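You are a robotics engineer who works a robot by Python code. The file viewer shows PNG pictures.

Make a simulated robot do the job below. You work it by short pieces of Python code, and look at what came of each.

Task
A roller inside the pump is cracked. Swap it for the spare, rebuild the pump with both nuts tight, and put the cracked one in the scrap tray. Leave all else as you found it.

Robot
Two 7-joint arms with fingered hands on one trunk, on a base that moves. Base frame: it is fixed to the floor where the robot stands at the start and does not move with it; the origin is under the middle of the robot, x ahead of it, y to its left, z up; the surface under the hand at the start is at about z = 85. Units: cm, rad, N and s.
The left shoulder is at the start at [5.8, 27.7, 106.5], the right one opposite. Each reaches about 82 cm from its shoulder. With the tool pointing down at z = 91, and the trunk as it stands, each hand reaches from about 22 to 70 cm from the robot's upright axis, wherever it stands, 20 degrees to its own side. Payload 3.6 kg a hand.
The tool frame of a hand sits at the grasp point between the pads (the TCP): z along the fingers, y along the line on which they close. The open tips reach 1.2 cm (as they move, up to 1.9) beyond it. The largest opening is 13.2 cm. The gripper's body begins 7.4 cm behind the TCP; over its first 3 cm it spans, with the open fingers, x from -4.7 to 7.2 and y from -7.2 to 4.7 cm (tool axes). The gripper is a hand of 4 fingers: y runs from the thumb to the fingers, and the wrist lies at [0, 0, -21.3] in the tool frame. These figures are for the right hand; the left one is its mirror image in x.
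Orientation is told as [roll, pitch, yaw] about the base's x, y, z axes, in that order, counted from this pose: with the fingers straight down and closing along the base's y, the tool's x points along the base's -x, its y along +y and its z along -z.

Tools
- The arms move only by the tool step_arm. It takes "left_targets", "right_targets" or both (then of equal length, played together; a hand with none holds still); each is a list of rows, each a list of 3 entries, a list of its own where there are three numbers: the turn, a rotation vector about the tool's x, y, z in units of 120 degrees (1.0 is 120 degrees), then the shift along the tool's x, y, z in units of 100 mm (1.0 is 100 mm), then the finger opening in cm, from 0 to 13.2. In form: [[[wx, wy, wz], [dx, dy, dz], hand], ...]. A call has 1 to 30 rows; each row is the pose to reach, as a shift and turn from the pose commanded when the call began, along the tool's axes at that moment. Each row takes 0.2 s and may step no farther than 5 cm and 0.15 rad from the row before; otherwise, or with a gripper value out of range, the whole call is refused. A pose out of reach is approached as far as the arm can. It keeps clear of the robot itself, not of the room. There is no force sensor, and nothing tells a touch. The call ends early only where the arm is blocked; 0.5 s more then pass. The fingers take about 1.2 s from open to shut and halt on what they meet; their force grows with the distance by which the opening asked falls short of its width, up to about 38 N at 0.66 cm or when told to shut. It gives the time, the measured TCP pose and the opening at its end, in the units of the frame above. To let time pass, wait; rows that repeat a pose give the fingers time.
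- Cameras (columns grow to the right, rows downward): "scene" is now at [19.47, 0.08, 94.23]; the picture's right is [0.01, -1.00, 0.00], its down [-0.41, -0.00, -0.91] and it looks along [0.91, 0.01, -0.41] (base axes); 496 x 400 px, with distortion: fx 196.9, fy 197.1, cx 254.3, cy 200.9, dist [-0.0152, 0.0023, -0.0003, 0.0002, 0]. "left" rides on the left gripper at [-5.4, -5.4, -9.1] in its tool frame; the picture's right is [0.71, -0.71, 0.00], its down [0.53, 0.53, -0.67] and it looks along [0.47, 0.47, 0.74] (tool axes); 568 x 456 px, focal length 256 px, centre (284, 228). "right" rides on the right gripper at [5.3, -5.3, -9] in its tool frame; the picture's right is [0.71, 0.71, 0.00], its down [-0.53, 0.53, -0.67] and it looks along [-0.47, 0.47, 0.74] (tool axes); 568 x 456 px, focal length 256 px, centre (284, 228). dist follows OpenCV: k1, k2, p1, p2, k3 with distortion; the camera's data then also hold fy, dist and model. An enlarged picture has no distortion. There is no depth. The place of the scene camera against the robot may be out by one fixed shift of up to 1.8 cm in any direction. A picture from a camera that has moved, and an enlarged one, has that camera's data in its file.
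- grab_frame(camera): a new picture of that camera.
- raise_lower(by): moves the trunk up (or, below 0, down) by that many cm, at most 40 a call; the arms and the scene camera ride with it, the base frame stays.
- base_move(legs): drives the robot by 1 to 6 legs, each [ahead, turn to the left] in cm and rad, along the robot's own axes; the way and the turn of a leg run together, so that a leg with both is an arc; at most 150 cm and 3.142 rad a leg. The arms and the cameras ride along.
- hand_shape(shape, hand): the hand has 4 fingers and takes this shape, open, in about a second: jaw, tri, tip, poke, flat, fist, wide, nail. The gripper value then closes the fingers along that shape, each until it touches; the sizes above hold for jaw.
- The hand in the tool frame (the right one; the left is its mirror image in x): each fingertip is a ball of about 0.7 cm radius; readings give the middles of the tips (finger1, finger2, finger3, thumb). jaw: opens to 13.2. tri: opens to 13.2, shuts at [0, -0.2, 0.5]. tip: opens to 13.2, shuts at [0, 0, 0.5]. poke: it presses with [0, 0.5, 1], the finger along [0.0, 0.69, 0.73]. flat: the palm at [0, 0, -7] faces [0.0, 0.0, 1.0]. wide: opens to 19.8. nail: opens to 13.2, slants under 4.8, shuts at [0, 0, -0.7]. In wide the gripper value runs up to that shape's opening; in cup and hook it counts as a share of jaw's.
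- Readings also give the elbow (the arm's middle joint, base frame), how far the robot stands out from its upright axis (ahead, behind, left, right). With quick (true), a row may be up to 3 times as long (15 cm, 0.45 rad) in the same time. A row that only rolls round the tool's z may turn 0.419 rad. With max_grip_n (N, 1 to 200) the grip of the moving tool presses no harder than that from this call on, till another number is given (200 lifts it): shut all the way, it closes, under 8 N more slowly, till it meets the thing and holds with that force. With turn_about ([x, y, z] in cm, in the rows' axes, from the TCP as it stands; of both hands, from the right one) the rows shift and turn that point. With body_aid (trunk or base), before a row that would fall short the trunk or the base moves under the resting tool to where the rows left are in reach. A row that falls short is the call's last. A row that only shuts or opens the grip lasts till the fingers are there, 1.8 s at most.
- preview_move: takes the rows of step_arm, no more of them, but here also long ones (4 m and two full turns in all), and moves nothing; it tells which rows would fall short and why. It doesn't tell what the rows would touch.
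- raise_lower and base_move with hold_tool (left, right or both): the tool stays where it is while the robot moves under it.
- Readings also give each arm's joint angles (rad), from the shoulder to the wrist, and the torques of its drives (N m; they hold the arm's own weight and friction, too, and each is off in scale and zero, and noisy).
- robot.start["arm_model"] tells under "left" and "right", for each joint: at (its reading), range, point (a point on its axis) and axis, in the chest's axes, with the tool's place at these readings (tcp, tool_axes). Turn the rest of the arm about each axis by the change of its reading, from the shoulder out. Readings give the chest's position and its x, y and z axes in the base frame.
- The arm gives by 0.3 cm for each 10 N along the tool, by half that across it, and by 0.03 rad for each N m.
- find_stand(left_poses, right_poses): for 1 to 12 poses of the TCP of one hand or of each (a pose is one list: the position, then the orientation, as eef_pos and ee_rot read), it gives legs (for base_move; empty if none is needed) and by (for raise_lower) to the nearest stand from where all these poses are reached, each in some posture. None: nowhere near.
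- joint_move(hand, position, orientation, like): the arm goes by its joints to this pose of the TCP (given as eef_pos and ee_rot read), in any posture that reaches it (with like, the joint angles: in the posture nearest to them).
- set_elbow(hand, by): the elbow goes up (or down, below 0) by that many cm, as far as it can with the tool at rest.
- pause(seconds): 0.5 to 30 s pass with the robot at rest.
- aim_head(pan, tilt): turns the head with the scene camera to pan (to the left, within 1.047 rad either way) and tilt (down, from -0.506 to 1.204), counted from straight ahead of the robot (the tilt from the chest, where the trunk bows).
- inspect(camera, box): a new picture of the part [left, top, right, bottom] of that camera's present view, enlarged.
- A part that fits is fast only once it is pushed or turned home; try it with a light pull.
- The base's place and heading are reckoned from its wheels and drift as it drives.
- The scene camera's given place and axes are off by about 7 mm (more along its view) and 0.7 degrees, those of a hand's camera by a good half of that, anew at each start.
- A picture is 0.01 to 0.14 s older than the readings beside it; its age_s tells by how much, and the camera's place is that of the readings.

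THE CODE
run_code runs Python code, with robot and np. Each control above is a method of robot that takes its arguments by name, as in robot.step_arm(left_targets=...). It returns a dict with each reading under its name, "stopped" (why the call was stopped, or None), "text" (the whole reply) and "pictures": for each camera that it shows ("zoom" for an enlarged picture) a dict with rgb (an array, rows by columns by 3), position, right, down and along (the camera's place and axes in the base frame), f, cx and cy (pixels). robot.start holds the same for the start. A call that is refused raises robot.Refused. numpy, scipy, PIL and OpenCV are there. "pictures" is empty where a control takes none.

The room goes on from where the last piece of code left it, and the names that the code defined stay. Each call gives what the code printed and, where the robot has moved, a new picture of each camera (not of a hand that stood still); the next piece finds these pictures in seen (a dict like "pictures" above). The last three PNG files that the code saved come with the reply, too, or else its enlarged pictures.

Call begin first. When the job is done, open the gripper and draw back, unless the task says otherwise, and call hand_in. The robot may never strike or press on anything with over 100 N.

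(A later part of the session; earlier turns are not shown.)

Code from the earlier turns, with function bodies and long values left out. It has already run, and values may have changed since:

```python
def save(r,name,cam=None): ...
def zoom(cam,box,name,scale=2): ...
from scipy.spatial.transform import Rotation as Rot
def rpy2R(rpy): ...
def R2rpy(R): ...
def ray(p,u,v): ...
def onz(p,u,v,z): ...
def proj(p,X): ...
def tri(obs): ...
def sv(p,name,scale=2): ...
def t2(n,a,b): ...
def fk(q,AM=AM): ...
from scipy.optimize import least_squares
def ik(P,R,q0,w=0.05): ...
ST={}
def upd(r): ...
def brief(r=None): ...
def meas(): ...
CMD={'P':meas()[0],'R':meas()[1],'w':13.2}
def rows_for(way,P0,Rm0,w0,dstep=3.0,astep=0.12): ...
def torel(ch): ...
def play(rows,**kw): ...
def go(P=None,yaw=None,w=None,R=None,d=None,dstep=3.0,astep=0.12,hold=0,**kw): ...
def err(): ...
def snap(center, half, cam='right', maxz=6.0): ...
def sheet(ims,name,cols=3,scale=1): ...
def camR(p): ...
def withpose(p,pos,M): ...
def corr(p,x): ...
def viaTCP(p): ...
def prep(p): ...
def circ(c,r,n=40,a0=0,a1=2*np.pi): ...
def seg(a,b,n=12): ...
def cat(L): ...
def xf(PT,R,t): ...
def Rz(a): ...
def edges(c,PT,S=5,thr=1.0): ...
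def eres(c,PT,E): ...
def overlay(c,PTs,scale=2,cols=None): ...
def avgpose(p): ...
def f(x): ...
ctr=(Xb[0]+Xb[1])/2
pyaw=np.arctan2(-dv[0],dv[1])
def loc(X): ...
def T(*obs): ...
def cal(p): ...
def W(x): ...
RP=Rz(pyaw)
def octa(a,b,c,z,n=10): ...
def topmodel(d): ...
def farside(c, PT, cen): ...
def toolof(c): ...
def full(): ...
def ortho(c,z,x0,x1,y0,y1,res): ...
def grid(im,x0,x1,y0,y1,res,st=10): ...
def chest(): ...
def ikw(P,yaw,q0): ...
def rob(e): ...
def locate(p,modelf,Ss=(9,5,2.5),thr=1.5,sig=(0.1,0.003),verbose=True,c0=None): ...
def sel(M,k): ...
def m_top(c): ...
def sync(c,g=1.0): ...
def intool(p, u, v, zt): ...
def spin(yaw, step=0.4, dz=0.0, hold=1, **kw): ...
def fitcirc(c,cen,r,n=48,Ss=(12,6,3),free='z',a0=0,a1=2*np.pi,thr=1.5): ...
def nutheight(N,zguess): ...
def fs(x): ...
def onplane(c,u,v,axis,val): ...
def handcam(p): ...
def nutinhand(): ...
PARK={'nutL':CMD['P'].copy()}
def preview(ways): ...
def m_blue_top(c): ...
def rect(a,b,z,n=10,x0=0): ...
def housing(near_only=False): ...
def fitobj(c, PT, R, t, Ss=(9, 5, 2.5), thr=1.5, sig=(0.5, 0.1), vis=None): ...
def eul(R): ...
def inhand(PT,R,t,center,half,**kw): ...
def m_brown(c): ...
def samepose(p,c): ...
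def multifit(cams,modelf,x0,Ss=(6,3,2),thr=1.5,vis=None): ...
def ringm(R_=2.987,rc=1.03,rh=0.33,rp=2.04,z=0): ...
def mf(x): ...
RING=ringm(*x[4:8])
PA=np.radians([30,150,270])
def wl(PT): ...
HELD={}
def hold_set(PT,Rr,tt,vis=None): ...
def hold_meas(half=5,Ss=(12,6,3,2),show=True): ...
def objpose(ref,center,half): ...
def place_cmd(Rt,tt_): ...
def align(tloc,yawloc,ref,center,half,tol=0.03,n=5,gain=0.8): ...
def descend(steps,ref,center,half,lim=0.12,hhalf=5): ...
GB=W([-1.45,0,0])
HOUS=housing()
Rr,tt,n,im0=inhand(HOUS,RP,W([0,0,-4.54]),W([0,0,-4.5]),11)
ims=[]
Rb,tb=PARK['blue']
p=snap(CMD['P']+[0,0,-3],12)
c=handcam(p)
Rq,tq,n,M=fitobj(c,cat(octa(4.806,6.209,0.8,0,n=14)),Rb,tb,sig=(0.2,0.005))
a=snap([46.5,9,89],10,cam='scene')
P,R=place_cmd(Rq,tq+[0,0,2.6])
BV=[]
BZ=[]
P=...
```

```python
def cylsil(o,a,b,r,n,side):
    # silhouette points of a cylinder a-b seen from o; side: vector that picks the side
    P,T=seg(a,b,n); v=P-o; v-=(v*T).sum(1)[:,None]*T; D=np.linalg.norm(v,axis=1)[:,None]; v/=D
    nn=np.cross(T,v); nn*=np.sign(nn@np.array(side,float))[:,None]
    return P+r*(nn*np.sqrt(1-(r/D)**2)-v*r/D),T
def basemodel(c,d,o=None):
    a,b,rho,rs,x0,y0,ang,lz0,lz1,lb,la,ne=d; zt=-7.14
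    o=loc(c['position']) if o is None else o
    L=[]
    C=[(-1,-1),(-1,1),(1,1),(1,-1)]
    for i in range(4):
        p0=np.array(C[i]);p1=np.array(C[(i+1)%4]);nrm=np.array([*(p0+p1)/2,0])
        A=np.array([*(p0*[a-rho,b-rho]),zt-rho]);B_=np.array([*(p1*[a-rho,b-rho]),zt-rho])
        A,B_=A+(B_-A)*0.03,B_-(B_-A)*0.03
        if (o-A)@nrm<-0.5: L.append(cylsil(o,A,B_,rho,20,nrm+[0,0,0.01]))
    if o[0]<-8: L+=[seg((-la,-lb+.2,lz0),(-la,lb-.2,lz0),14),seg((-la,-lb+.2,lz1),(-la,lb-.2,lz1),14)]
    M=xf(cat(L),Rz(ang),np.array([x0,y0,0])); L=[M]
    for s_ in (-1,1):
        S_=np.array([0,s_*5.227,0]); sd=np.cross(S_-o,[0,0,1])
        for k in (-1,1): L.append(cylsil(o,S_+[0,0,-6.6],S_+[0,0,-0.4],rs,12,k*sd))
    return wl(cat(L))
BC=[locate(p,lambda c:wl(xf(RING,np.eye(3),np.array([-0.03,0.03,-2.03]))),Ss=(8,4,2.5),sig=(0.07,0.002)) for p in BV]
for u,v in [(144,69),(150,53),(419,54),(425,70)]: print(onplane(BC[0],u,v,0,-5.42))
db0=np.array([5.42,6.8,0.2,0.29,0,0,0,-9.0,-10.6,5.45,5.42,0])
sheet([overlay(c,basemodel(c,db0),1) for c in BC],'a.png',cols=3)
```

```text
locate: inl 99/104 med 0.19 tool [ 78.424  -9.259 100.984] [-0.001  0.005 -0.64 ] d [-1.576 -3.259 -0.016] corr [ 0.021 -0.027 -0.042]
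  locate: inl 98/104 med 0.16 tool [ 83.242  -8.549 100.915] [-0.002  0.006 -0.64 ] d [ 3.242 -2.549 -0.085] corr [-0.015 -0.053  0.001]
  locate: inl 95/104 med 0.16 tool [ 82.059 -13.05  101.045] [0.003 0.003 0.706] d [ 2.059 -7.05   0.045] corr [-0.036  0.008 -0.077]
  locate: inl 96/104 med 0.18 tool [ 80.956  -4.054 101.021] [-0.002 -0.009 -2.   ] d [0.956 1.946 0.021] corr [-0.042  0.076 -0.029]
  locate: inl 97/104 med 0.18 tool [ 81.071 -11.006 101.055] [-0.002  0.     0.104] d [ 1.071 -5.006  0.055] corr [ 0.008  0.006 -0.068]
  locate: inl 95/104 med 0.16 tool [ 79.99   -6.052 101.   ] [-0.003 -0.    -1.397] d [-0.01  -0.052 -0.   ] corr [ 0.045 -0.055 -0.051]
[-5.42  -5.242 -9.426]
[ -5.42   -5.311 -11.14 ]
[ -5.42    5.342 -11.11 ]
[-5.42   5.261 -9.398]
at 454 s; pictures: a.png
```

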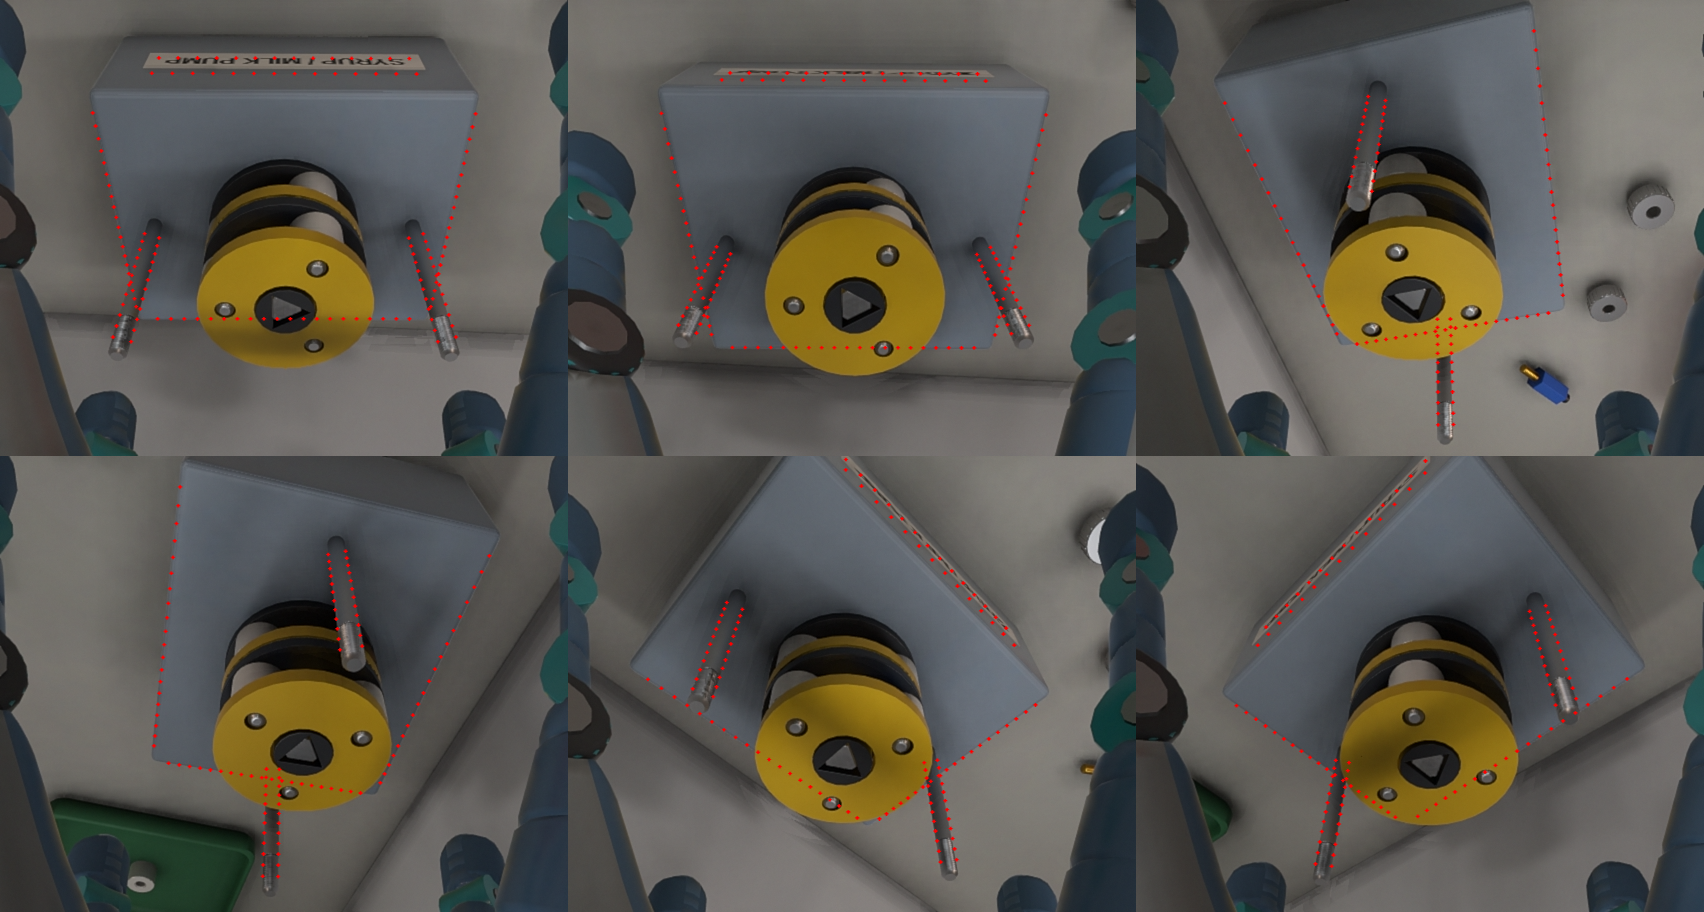

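```python
def occl(c,P,cyls):
    # points hidden by upright cylinders (world centre xy, radius, z0, z1)
    o=np.array(c['position']); t=np.linspace(0.02,0.985,90)[None,:,None]; Q=o+(P[:,None,:]-o)*t; h=np.zeros(len(P),bool)
    for cen,r,z0,z1 in cyls:
        h|=((np.linalg.norm(Q[...,:2]-np.array(cen[:2]),axis=2)<r)&(Q[...,2]>z0)&(Q[...,2]<z1)).any(1)
    return h
stack=[(ctr,3.1,ctr[2]-7.14,ctr[2]-1.95)]
nv=len(BC); O_=[loc(c['position']) for c in BC]
def near_arc(o,cen,r,half=1.1,n=24):
    a=np.arctan2(o[1]-cen[1],o[0]-cen[0]); return circ(cen,r,n,a-half,a+half)
def allm(i,x):
    d=x[6*nv:6*nv+12]; g=x[6*nv+12:]
    return cat([basemodel(None,d,O_[i]),wl(xf(RING,Rz(g[2]),np.array([g[0],g[1],-2.03]))),wl(near_arc(O_[i],[g[3],g[4],-7.13],g[5])),wl(near_arc(O_[i],[g[6],g[7],g[8]],2.987))])
db0[7:10]=[-9.4,-11.12,5.3]
x=np.r_[np.zeros(6*nv),db0,-0.03,0.03,0,0,0,3.0,0,0,-5.23]; xi=x.copy()
B0=[cal(p) for p in BV]
for i in range(nv):
    M_=camR(B0[i]); x[6*i:6*i+3]=M_.T@(BC[i]['position']-B0[i]['position']); x[6*i+3:6*i+6]=Rot.from_matrix(M_.T@camR(BC[i])).as_rotvec()
sig=np.r_[np.tile([.07]*3+[.002]*3,nv),.2,.2,.1,.05,.02,.02,.002,.3,.3,.1,.03,1,.2,.2,.05,.1,.1,.1,.1,.1,.1]
for S_ in (4,3,2):
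    Es=[]
    for i in range(nv):
        c=corr(B0[i],x[6*i:6*i+6]); M=allm(i,x); m_,n_,ok=edges(c,M,S=S_,thr=1.2); nb_=len(M[0])-104-48
        ok[:nb_]&=~occl(c,M[0][:nb_],stack); Es.append((m_,n_,ok))
    s=least_squares(lambda x:np.concatenate([rob(eres(corr(B0[i],x[6*i:6*i+6]),allm(i,x),Es[i])/0.4) for i in range(nv)]+[(x-xi)/sig]),x,x_scale=sig,max_nfev=15); x=s.x
    print(x[6*nv:],np.median(np.abs(s.fun))*0.4)
db=x[6*nv:6*nv+12].copy(); gq=x[6*nv+12:].copy(); BC=[corr(B0[i],x[6*i:6*i+6]) for i in range(nv)]
for c,pts in [(BC[0],[(117,355),(449,355)]),(BC[1],[(685-568,341),(1024-568,341)])]:
    print([loc(onz(c,u,v,ctr[2]-0.03)) for u,v in pts])
OCC=[stack[0]]
def m_base(c):
    M=basemodel(c,db); return sel(M,~occl(c,M[0],OCC))
for p in BV[:2]: c=locate(p,m_base,thr=1.2)
print([toolof(c)[0] for c in BC[:2]])
```

```text
[  5.446   6.772   0.183   0.295   0.001   0.008   0.001  -9.248 -10.883   5.303   5.539   0.     -0.048   0.047   0.008  -0.006  -0.004   2.964  -0.001
   0.025  -5.26 ] 0.1736791572940855
[  5.444   6.759   0.156   0.296  -0.001   0.009   0.001  -9.185 -10.834   5.3     5.557  -0.     -0.049   0.046   0.008  -0.007  -0.004   2.963  -0.002
   0.025  -5.258] 0.17315575479620127
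[  5.445   6.762   0.159   0.296   0.001   0.008   0.001  -9.182 -10.84    5.3     5.558  -0.     -0.048   0.046   0.008  -0.006  -0.004   2.963  -0.001
   0.025  -5.258] 0.16766952288765388
[array([ 0.054, -5.257, -0.03 ]), array([ 0.026,  5.192, -0.03 ])]
[array([ 0.012, -5.135, -0.03 ]), array([-0.042,  5.196, -0.03 ])]
  locate: inl 92/122 med 0.16 tool [ 78.408  -9.26  101.054] [-0.004  0.008 -0.636] d [-1.592 -3.26   0.054] corr [-0.004  0.055 -0.105]
  locate: inl 77/124 med 0.32 tool [ 83.199  -8.526 101.019] [-0.006  0.003 -0.634] d [ 3.199 -2.526  0.019] corr [ 0.011 -0.005 -0.103]
[array([ 78.398,  -9.264, 101.012]), array([ 83.215,  -8.534, 100.927])]
at 454 s; pictures: none, as the robot has not moved
```

```python
def m_base2(c):
    o=loc(c['position']); return cat([m_base(c),wl(near_arc(o,[-0.006,-0.004,-7.13],2.963,n=30))])
def m_stack(c):
    o=loc(c['position']); return cat([m_base2(c),wl(xf(RING,Rz(0.008),np.array([-0.048,0.046,-2.03])))])
GR=W([0,0.025,0])
go([*GR[:2],101],yaw=-0.646,w=7.2,hold=3)
c=locate(snap(W([-0.5,0,-5]),10),m_stack,thr=1.2); sync(c,0.8)
go([*GR[:2],95.2],yaw=-0.646,dstep=0.8,hold=2)
c=locate(snap(W([-0.5,0,-5]),11),m_stack,thr=1.2); sync(c,0.7)
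ZS=ctr[2]-4.82+0.5
for k in range(2):
    go([*GR[:2],ZS],yaw=-0.646,dstep=0.4,hold=2)
    c=locate(snap(W([-0.5,0,-5]),11),m_stack,thr=1.2); print(loc(c['TP'])); 
    if k==0: sync(c,0.7)
a=snap(W([0,0,-3.5]),5,cam='scene')
sheet([overlay(c,c['M'],1),a],'a.png',cols=2,scale=1.5)
```

```text
locate: inl 171/258 med 0.17 tool [ 83.377  -8.558 101.049] [-0.007  0.001 -0.642] d [0.055 0.026 0.049] corr [-0.006  0.047 -0.039]
  locate: inl 197/254 med 0.19 tool [83.353 -8.611 95.154] [ 0.003  0.002 -0.643] d [ 0.032 -0.027 -0.046] corr [ 0.005  0.058 -0.018]
  locate: inl 185/253 med 0.19 tool [83.297 -8.539 93.911] [ 0.003  0.003 -0.643] d [-0.024  0.045 -0.023] corr [-0.014  0.127 -0.026]
[-0.018  0.073 -4.343]
  locate: inl 187/253 med 0.19 tool [83.289 -8.586 94.001] [-0.003 -0.005 -0.643] d [-0.033 -0.002  0.066] corr [-0.023 -0.049 -0.045]
[-0.033  0.028 -4.254]
at 460 s; pictures: scene, right, a.png
```

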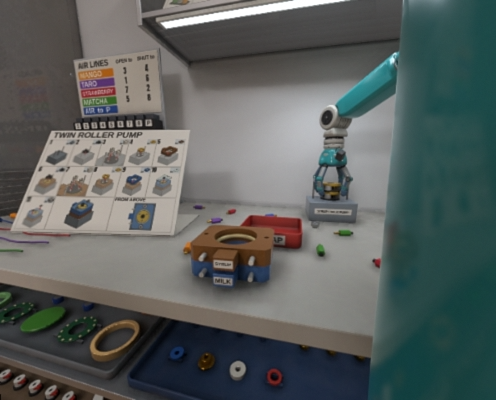

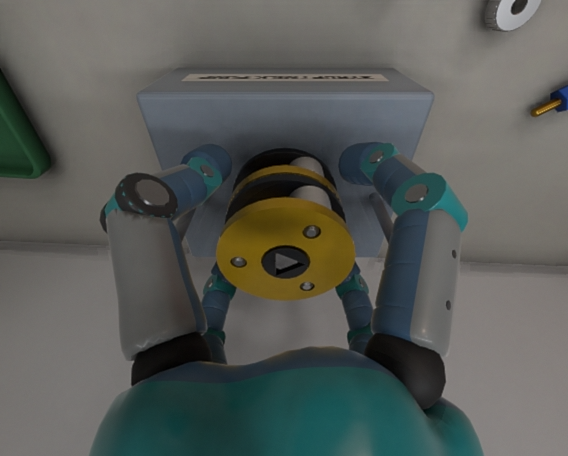

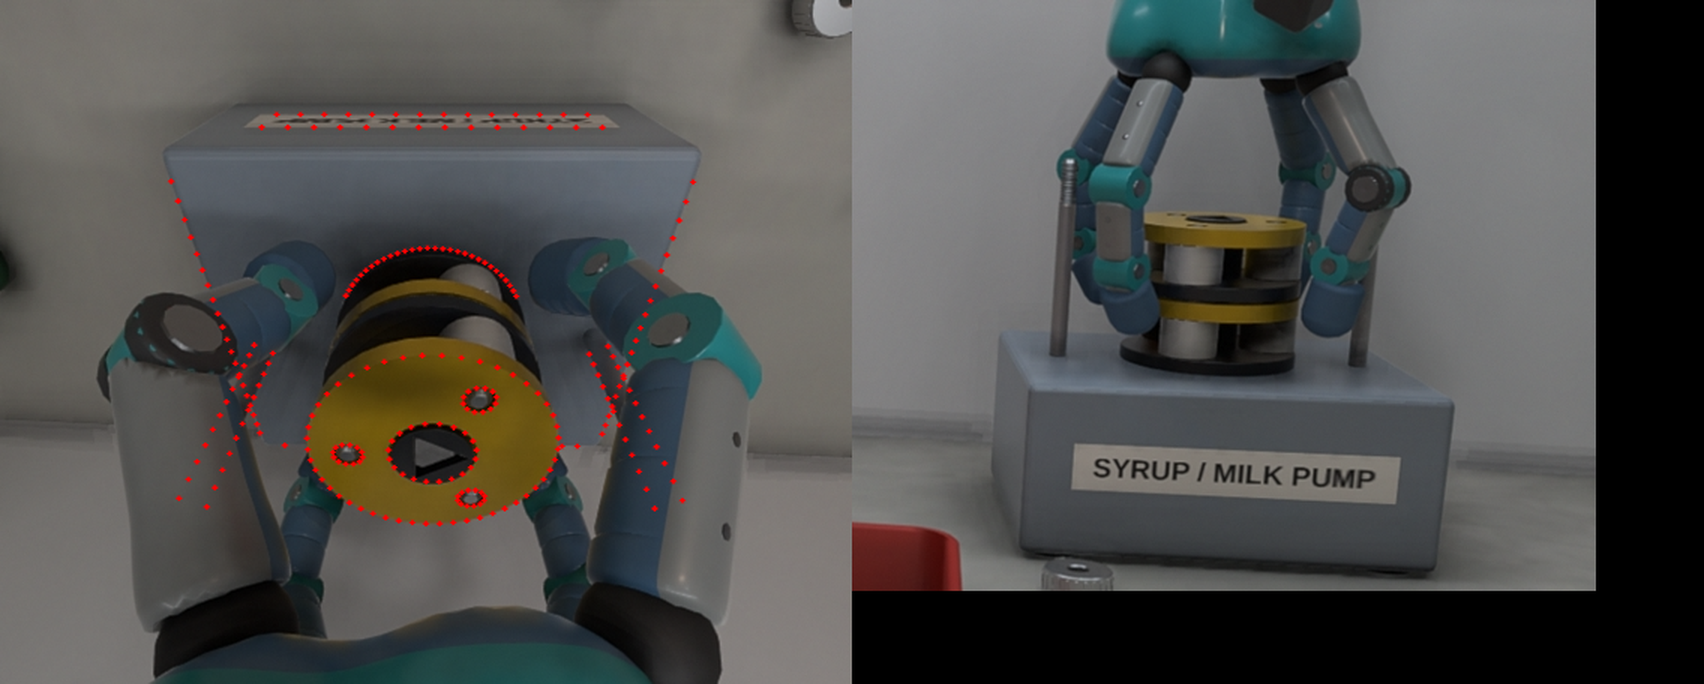

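```python
sync(c,0.8); go([*GR[:2],ZS-0.04],yaw=-0.646,hold=2)
c=locate(snap(W([-0.5,0,-5]),11),m_stack,thr=1.2); print(loc(c['TP']))
Rr,tt,n,im0=inhand(RING,RP,W([-0.048,0.046,-2.03]),W([0,0,-2.5]),5); print(tt-CMD['P'],eul(Rr),n); hold_set(RING,Rr,tt)
go(w=0.0,max_grip_n=6,hold=1); print(ST['right_width'],ST['right_fingertips'])
hold_meas(5); ims=[snap(W([0,0,-3.5]),4,cam='scene')]
for dz in [0.3,0.3,0.4]:
    go(d=[0,0,dz],dstep=0.12,hold=1)
    dt,dr=hold_meas(5); print('   ',CMD['P'][2],ST['right_width'])
    ims.append(snap(W([0,0,-3.5]),4,cam='scene'))
    if np.linalg.norm(dt)>0.2 or np.abs(dr).max()>0.04: print('slip');break
sheet(ims+[HELD['im']],'a.png',cols=3)
```

```text
locate: inl 193/254 med 0.20 tool [83.323 -8.593 93.936] [ 0.002  0.003 -0.652] d [ 0.002 -0.009  0.042] corr [ 0.01  -0.003 -0.062]
[ 0.     0.016 -4.318]
[-0.067  0.03   2.295] [-0.003 -0.001  0.015] 95
5.61 [[3.29, -0.05, 0.44], [-0.06, 3.54, 0.54], [-3.4, 0.1, 0.5], [-0.02, -3.45, 0.47]]
  in hand: moved [-0.005  0.016 -0.002] [ 0.001  0.    -0.   ] n 96
  in hand: moved [ 0.031  0.008 -0.069] [-0.005  0.    -0.002] n 93
    94.19414127534682 5.59
  in hand: moved [-0.001  0.004  0.   ] [ 0.001 -0.001 -0.002] n 97
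    94.49414127534682 5.59
  in hand: moved [ 0.009 -0.043 -0.009] [ 0.002  0.003 -0.002] n 95
    94.89414127534683 5.56
at 465 s; pictures: scene, right, a.png
```

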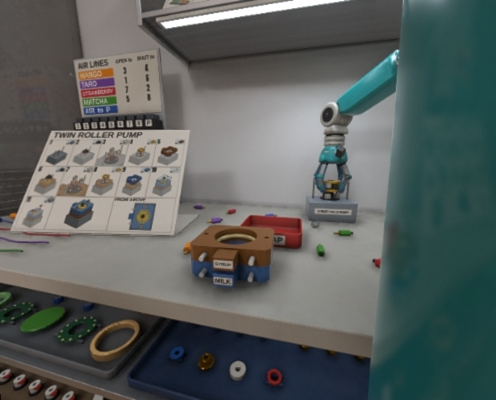

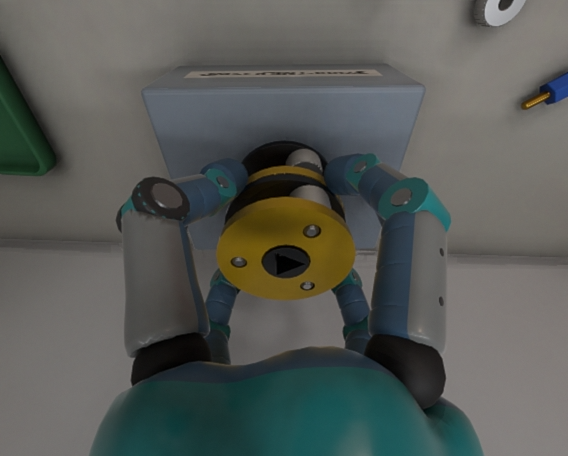

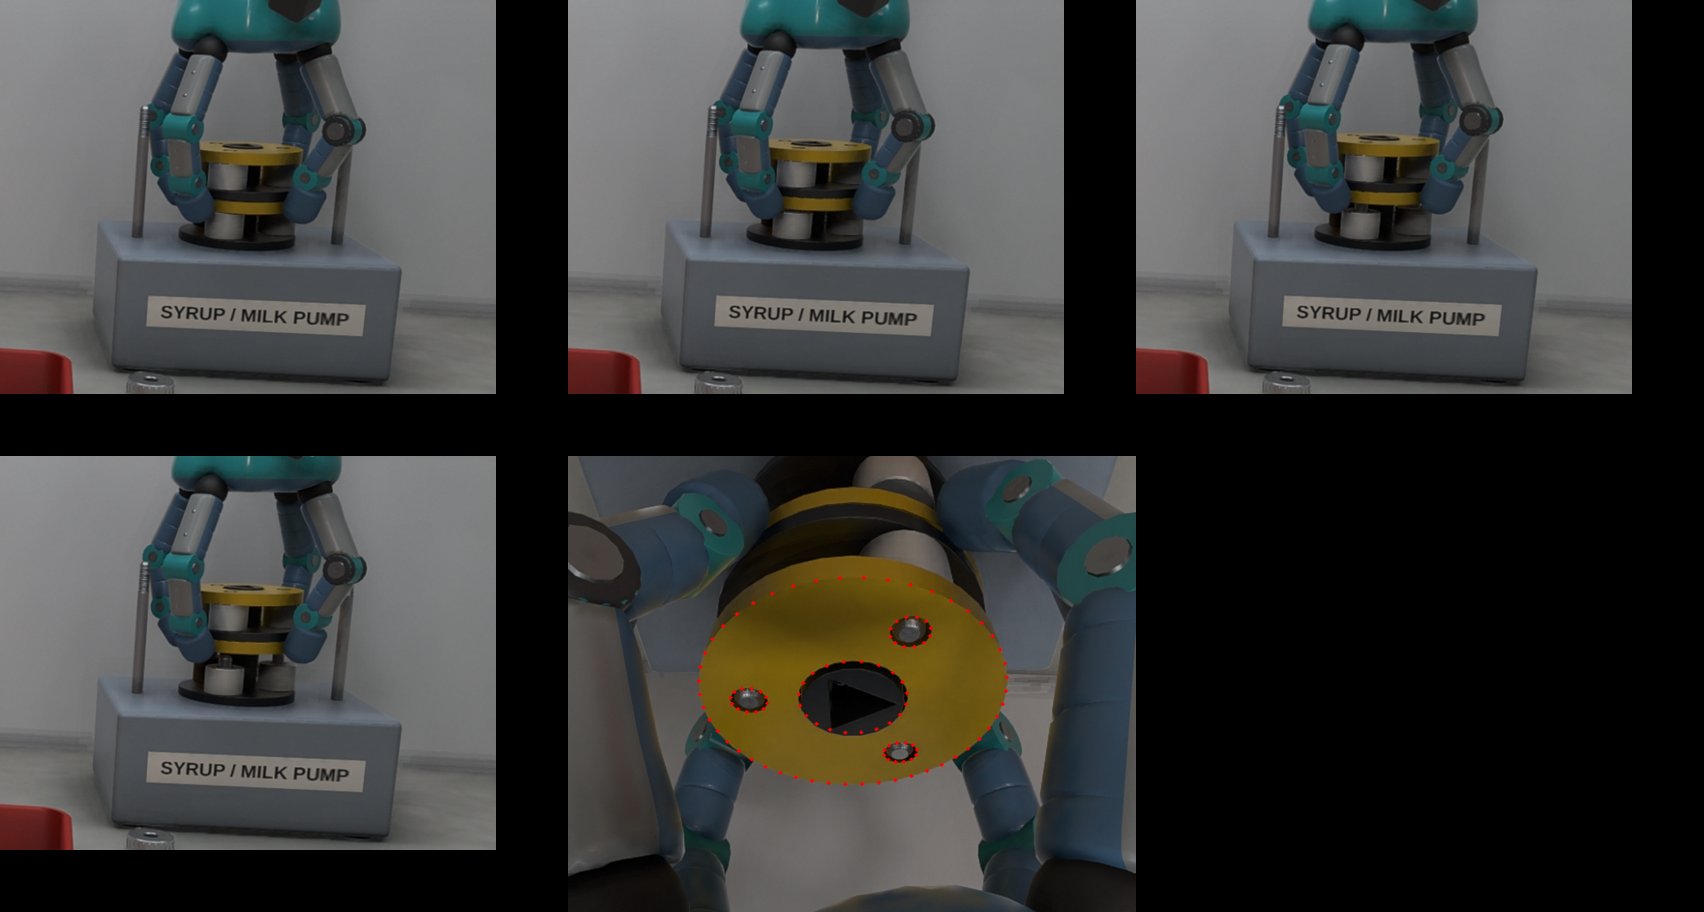

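```python
ims=[]
for dz in [0.7,0.7,0.7,1.0]:
    go(d=[0,0,dz],dstep=0.15,hold=1)
    dt,dr=hold_meas(5); print('   ',CMD['P'][2],ST['right_width'])
    ims.append(snap(W([0,0,-3.0]),4,cam='scene'))
    if np.linalg.norm(dt)>0.2 or np.abs(dr).max()>0.04: print('slip');break
else:
    go([*GR[:2],103.5],dstep=0.8,hold=2); hold_meas(5)
    OCC[:]=[(ctr,3.1,ctr[2]-7.14,ctr[2]-4.5)]
    z=snap(W([0,0,-5.5]),3.6); sv(z,'b.png',2)
sheet(ims,'a.png',cols=2)
```

```text
in hand: moved [-0.022  0.008  0.017] [ 0.004 -0.004 -0.   ] n 95
    95.59414127534683 5.56
  in hand: moved [ 0.003  0.009 -0.021] [-0.005  0.003 -0.001] n 95
    96.29414127534683 5.52
  in hand: moved [-0.017 -0.013  0.01 ] [ 0.004 -0.004  0.   ] n 94
    96.99414127534683 5.53
  in hand: moved [-0.006 -0.001 -0.002] [-0.002 -0.001  0.   ] n 95
    97.99414127534683 5.53
  in hand: moved [ 0.015  0.01  -0.014] [-0.001  0.005 -0.   ] n 95
at 475 s; pictures: scene, right, b.png, a.png
```

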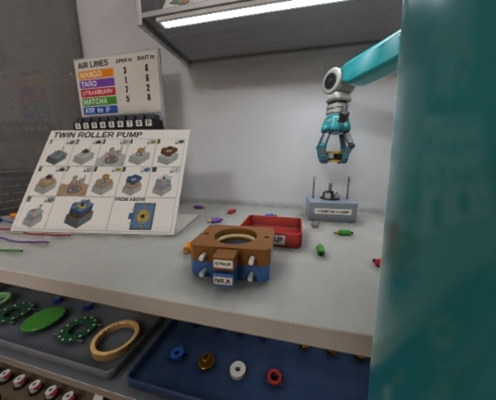

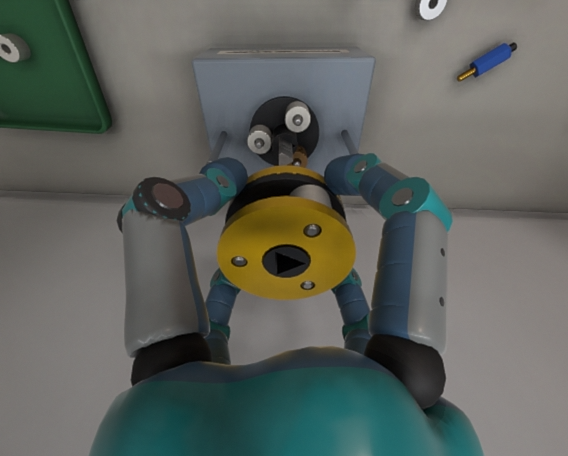

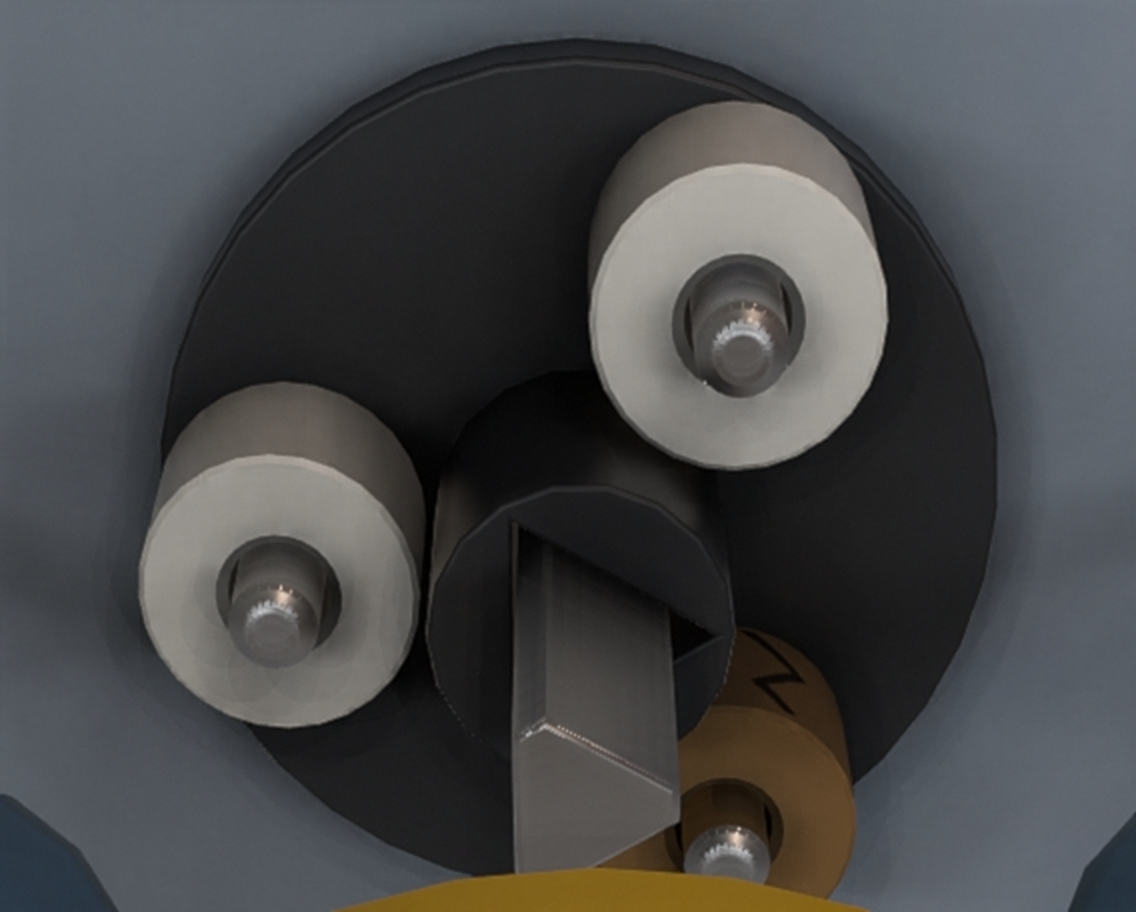

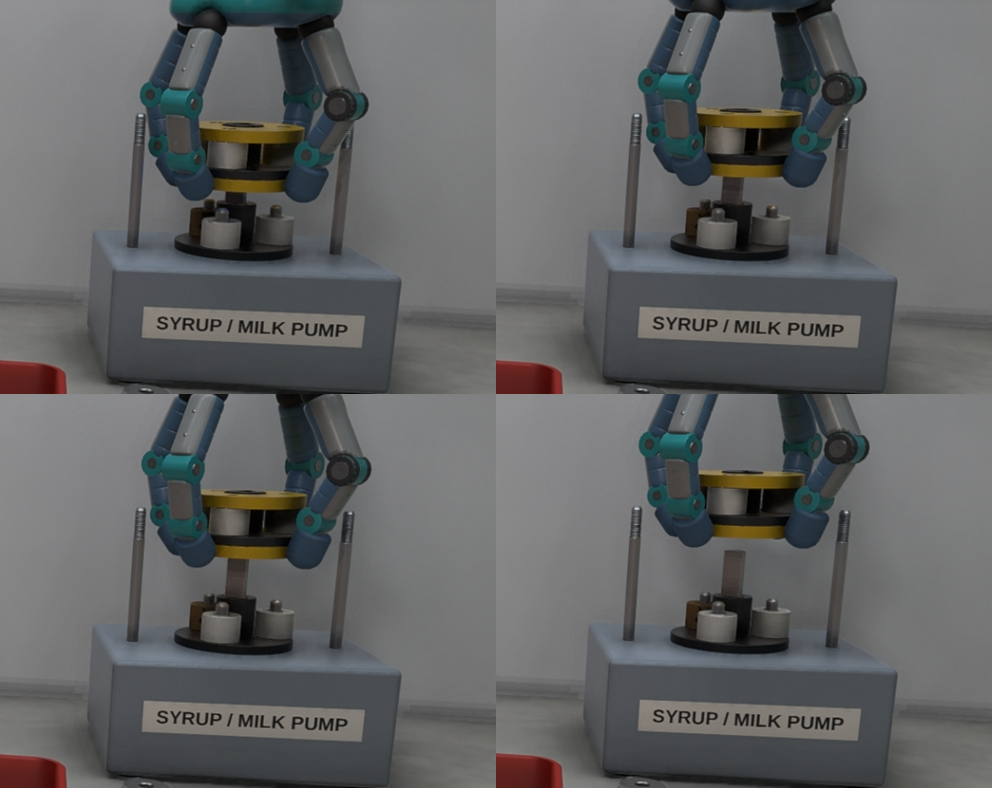

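```python
print(HELD['t'],Rot.from_matrix(RP.T@CMD['R']@HELD['R']).as_rotvec())
Rb,tb=PARK['brown']
spot=tb+Rb@np.array([3.1,4.55,0])
go([70,3,102.5],dstep=1.5); go([spot[0],spot[1],97],dstep=1.5); go([spot[0],spot[1],tb[2]+0.91+1.2],dstep=1.0,hold=2); print(err(),ST['right_joint angles'])
hold_meas(5)
p=snap(tb+[0,2,0],11); prep(p); c=handcam(p)
Rq,tq,n,M=fitobj(c,cat(octa(4.806,6.209,0.8,0,n=14)+[circ([0,0,0],3.62,40)]),Rb,tb,sig=(0.2,0.005)); print('brown',tq,eul(Rq),n,'cmd',CMD['P'])
a=snap(spot,8,cam='scene')
sheet([overlay(c,M,1),a],'a.png',cols=2,scale=1.5)
```

```text
[ 0.065 -0.014 -2.205] [-0.002 -0.     0.008]
(array([-0.045,  0.057, -0.033]), array([ 0.002,  0.002, -0.006])) [1.03, 1.511, -0.944, 2.157, 1.639, -1.506, 1.328]
  in hand: moved [-0.025  0.005 -0.002] [-0.001 -0.005 -0.001] n 94
brown [46.458  8.409 90.673] [-0.001  0.     0.015] 69 cmd [48.865 13.653 92.613]
at 484 s; pictures: scene, right, a.png
```

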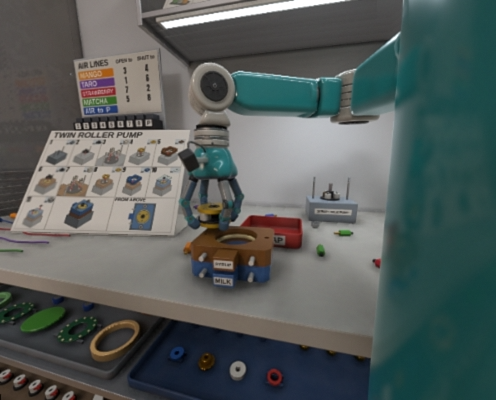

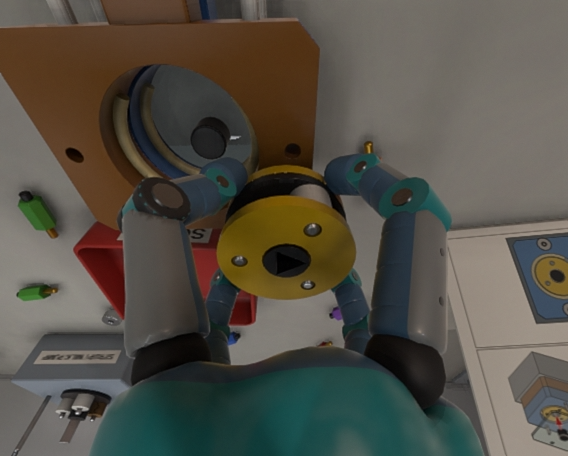

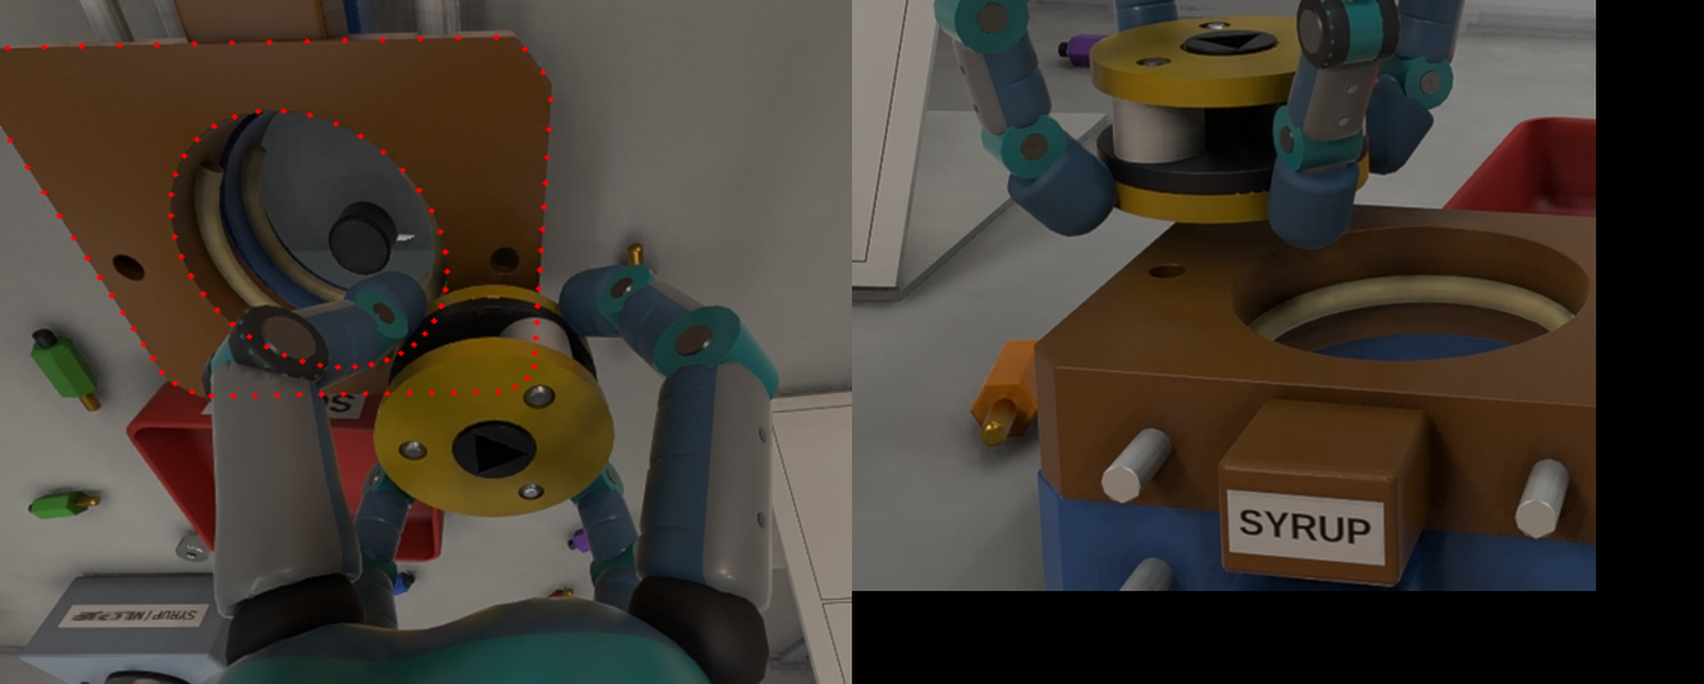

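```python
BROWNM=cat(octa(4.806,6.209,0.8,0,n=14)+[circ([0,0,0],3.62,40)])
spot=tq+Rq@np.array([3.1,4.55,0])
go([spot[0],spot[1],tq[2]+0.895+0.35],dstep=0.3,hold=2)
p=snap(tb+[0,2,0],11); prep(p); c=handcam(p)
Rq,tq,n,M=fitobj(c,BROWNM,Rq,tq,sig=(0.2,0.005)); print('brown',tq,eul(Rq),n,'cmd',CMD['P'])
spot=tq+Rq@np.array([3.1,4.55,0])
go([spot[0],spot[1],tq[2]+0.895-0.02],dstep=0.1,hold=2); hold_meas(5)
p=snap(tb+[0,2,0],11); prep(p); c=handcam(p)
Rq,tq,n,M=fitobj(c,BROWNM,Rq,tq,sig=(0.2,0.005)); print('brown',tq,eul(Rq),n,'cmd',CMD['P'],Rq.T@(CMD['P']-tq))
a=snap(spot,8,cam='scene')
for w in (5.2,5.6,6.0,6.4,7.0): go(w=w)
go(hold=1); hold_meas(5)
PARK['stack']=(CMD['R']@HELD['R'],CMD['P']+CMD['R']@HELD['t'],CMD['P'].copy())
a2=snap(spot,8,cam='scene')
sheet([a,a2,HELD['im']],'a.png',cols=3)
```

```text
brown [46.402  8.331 90.722] [-0.    -0.001  0.016] 68 cmd [48.822 13.382 91.918]
  in hand: moved [-0.039 -0.014 -0.016] [ 0.002  0.003 -0.002] n 92
brown [46.407  8.301 90.679] [ 0.001 -0.004  0.016] 69 cmd [48.761 13.305 91.597] [3.104 4.58  0.901]
  in hand: moved [ 0.072 -0.004 -0.01 ] [-0.002  0.001  0.002] n 96
at 492 s; pictures: scene, right, a.png
```

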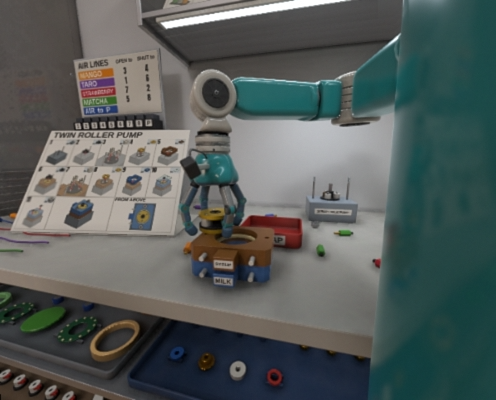

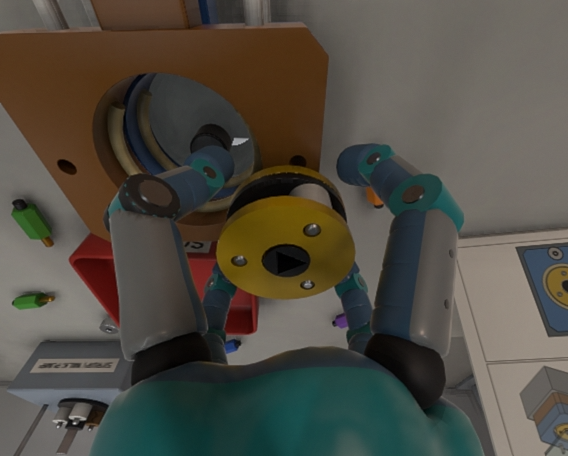

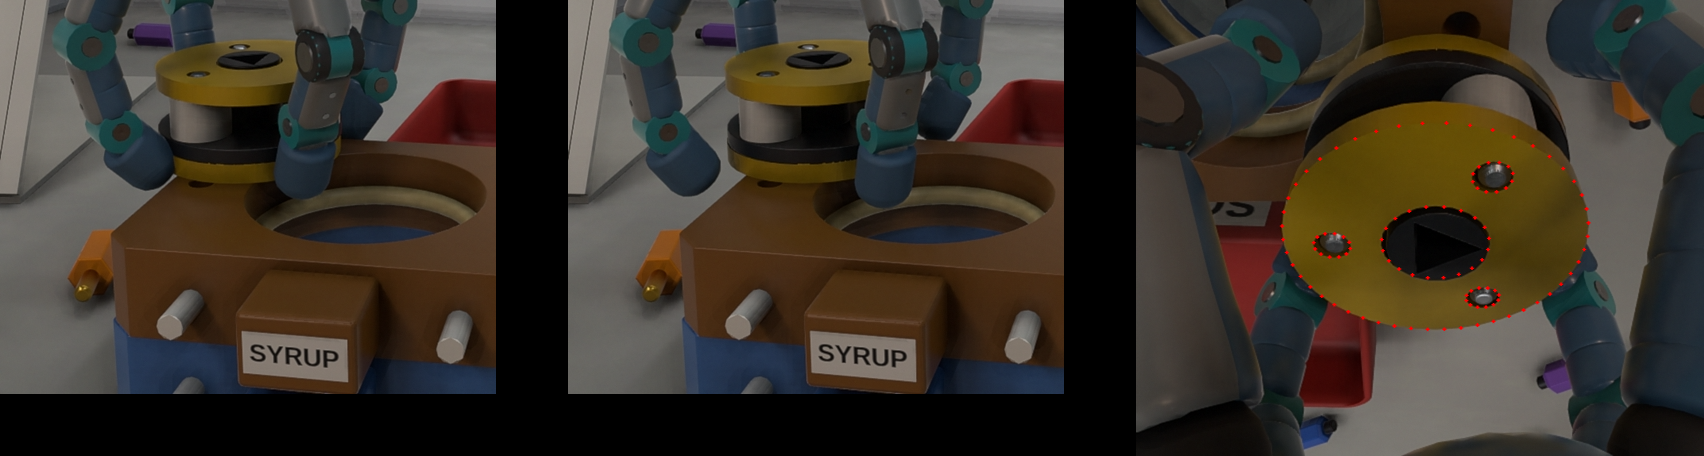

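```python
go(d=[0,0,4.6],dstep=0.6); go(d=[0,0,4],dstep=2); go([70,3,102.5],dstep=2.5)
LV=[];LZ=[]
for P,yaw in [([82,-8.8,101],-0.646),([84,-9,101],0.98),([83,-6,101],-2.16),([82,-10,101],0.1),([82,-7,101],-1.4)]:
    go(P,yaw=yaw,w=13.2,hold=2)
    c=locate(snap(W([-0.5,0,-5]),10),m_base2,thr=1.2); LV.append(c); LZ.append(samepose(snap(W([0,0,-5.0]),4),c))
sheet(LZ,'a.png',cols=3)
```

```text
locate: inl 130/166 med 0.21 tool [ 81.883  -8.829 101.103] [ 0.001  0.004 -0.651] d [-0.117 -0.029  0.103] corr [-0.055  0.066 -0.076]
  locate: inl 115/138 med 0.21 tool [ 84.057  -9.087 100.884] [ 0.003 -0.008  0.976] d [ 0.057 -0.087 -0.116] corr [-0.014 -0.181 -0.007]
  locate: inl 121/138 med 0.17 tool [ 82.968  -6.019 100.826] [ 0.003 -0.004 -2.164] d [-0.032 -0.019 -0.174] corr [-0.007 -0.053  0.098]
  locate: inl 105/118 med 0.19 tool [ 81.946 -10.06  101.032] [-0.     0.001  0.099] d [-0.054 -0.06   0.032] corr [ 0.056 -0.024 -0.114]
  locate: inl 107/118 med 0.18 tool [ 82.038  -7.017 100.956] [-0.002 -0.006 -1.409] d [ 0.038 -0.017 -0.044] corr [ 0.113 -0.063  0.011]
at 515 s; pictures: scene, right, a.png
```

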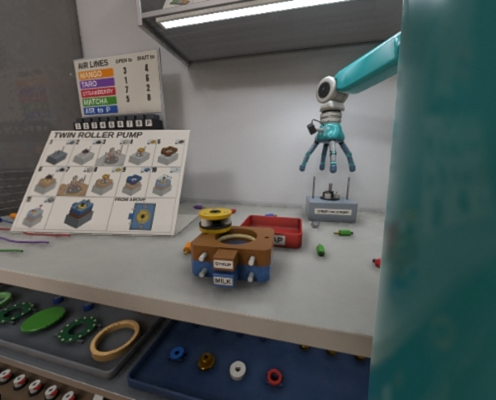

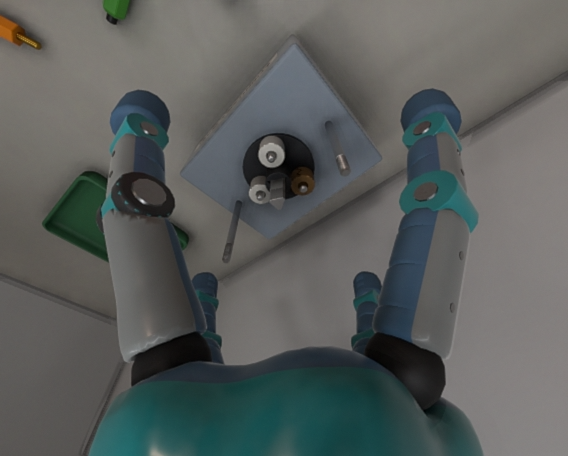

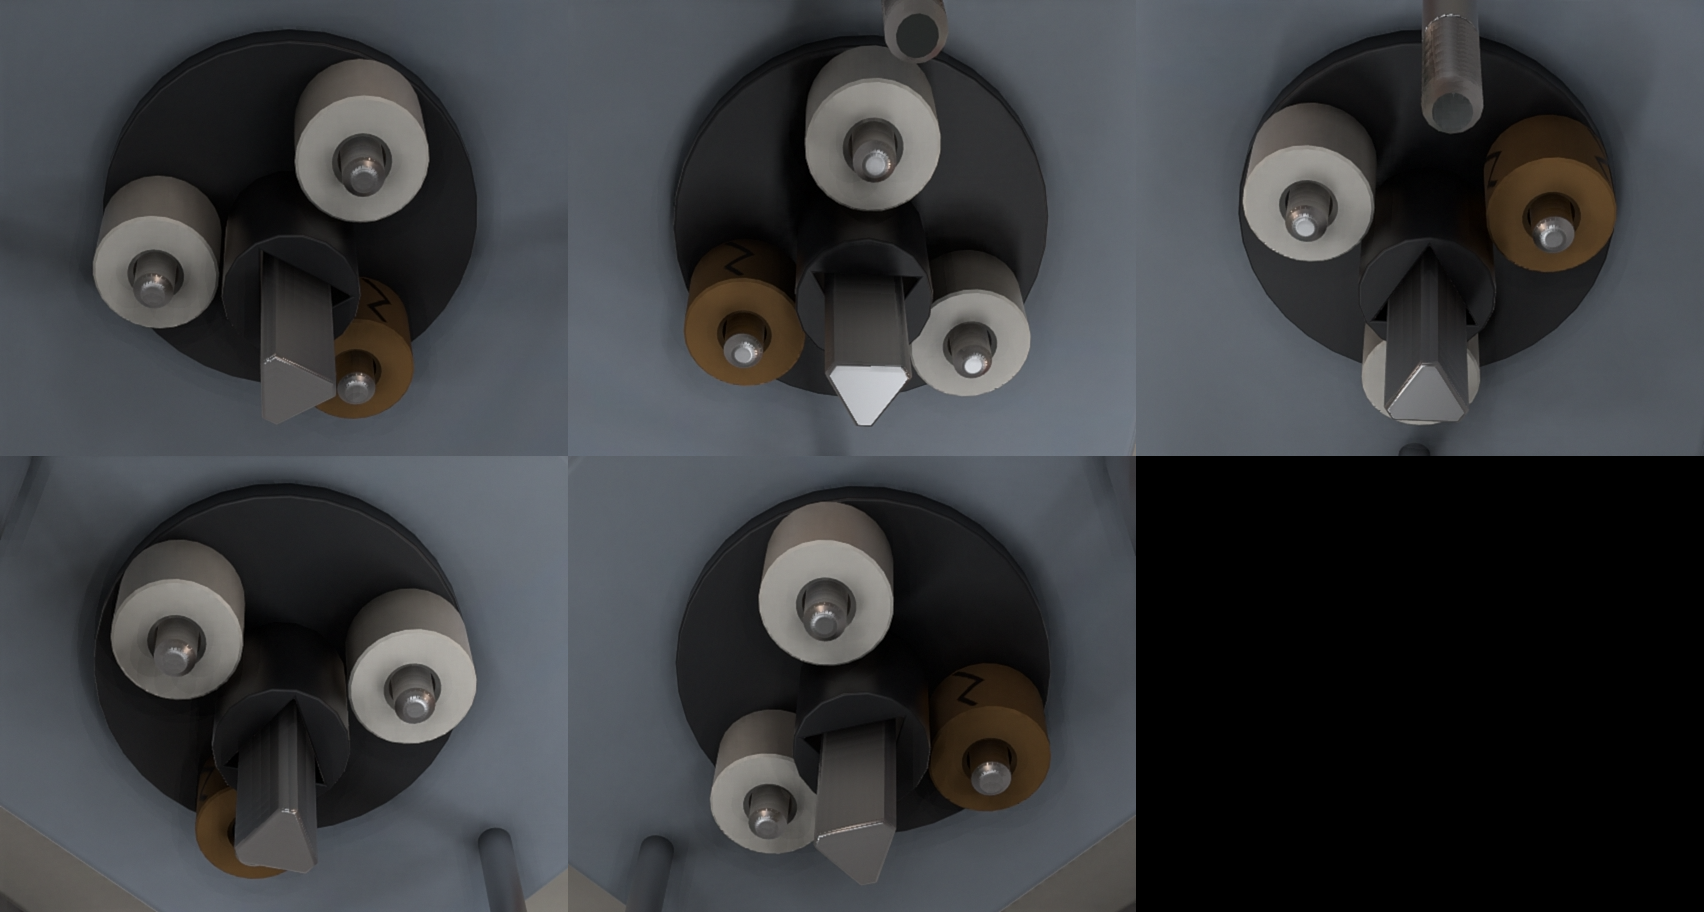

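```python
ROLL=cat([circ([0,0,0],0.952,36),circ([0,0,0],0.42,16)])
RO=[]
for a in PA:
    x,n,N_=multifit(LZ,lambda x:wl(xf(ROLL,np.eye(3),x)),[2.05*np.cos(a),2.05*np.sin(a),-5.27],Ss=(8,5,3,2)); print('roller',x,n,N_); RO.append(x)
pins={'A':[(0,363,173),(1,973-568,366),(2,1305-1136,228),(3,414,707-456),(4,824-568,622-456)],'B':[(0,153,291),(1,875-568,162),(3,176,659-456),(4,767-568,824-456)],'C':[(0,356,390),(1,742-568,354),(2,1554-1136,237),(4,991-568,780-456)]}
PIN={}
for k,o in pins.items():
    X,e=tri([(LZ[i],u,v) for i,u,v in o]); print(k,loc(X),e); PIN[k]=loc(X)
def m_low(c):
    return cat([m_base2(c)]+[wl(xf(ROLL,np.eye(3),x)) for x in RO[1:]])
CR=W(RO[0]); print(CR)
go([CR[0]-3,CR[1],103],yaw=0.98)
upd(robot.hand_shape(shape='tip',hand='right')); CMD['w']=13.2
go([CR[0],CR[1],101],w=2.9,hold=3); print(ST['right_fingertips'],ST['right_joint angles'])
c=locate(snap(W([0,0,-5]),9),m_low,thr=1.2); sync(c,0.8)
go([CR[0],CR[1],95.5],yaw=0.98,dstep=0.7,hold=2)
c=locate(snap(W([0,0,-5]),8),m_low,thr=1.2); sync(c,0.7)
a=snap(W([0,0,-2.5]),8,cam='scene')
sheet([overlay(c,c['M'],1),a],'a.png',cols=2,scale=1.5)
```

```text
roller [ 1.767  1.017 -5.293] 121 220
roller [-1.779  1.038 -5.288] 166 251
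roller [-0.001 -2.039 -5.29 ] 157 230
A [-1.798  1.03  -4.723] [0.062, 0.031, 0.034, 0.022, 0.022]
B [-0.015 -2.042 -4.759] [0.004, 0.021, 0.024, 0.006]
C [ 1.765  1.025 -4.724] [0.002, 0.01, 0.006, 0.006]
[84.933 -7.356 92.961]
[[9.7, 0.02, -0.96], [0.04, 2.6, 0.65], [-9.66, 0.03, -0.98], [0.04, -3.85, 0.56]] [1.072, 2.066, -1.375, 1.211, 2.039, -1.468, -1.808]
  locate: inl 191/242 med 0.23 tool [ 84.95   -7.404 100.894] [ 0.003 -0.     0.976] d [ 0.017 -0.048 -0.106] corr [-0.086 -0.095  0.014]
  locate: inl 176/242 med 0.25 tool [84.923 -7.347 95.555] [0.004 0.002 0.975] d [-0.01   0.009  0.055] corr [-0.057 -0.097  0.069]
at 525 s; pictures: scene, right, a.png
```

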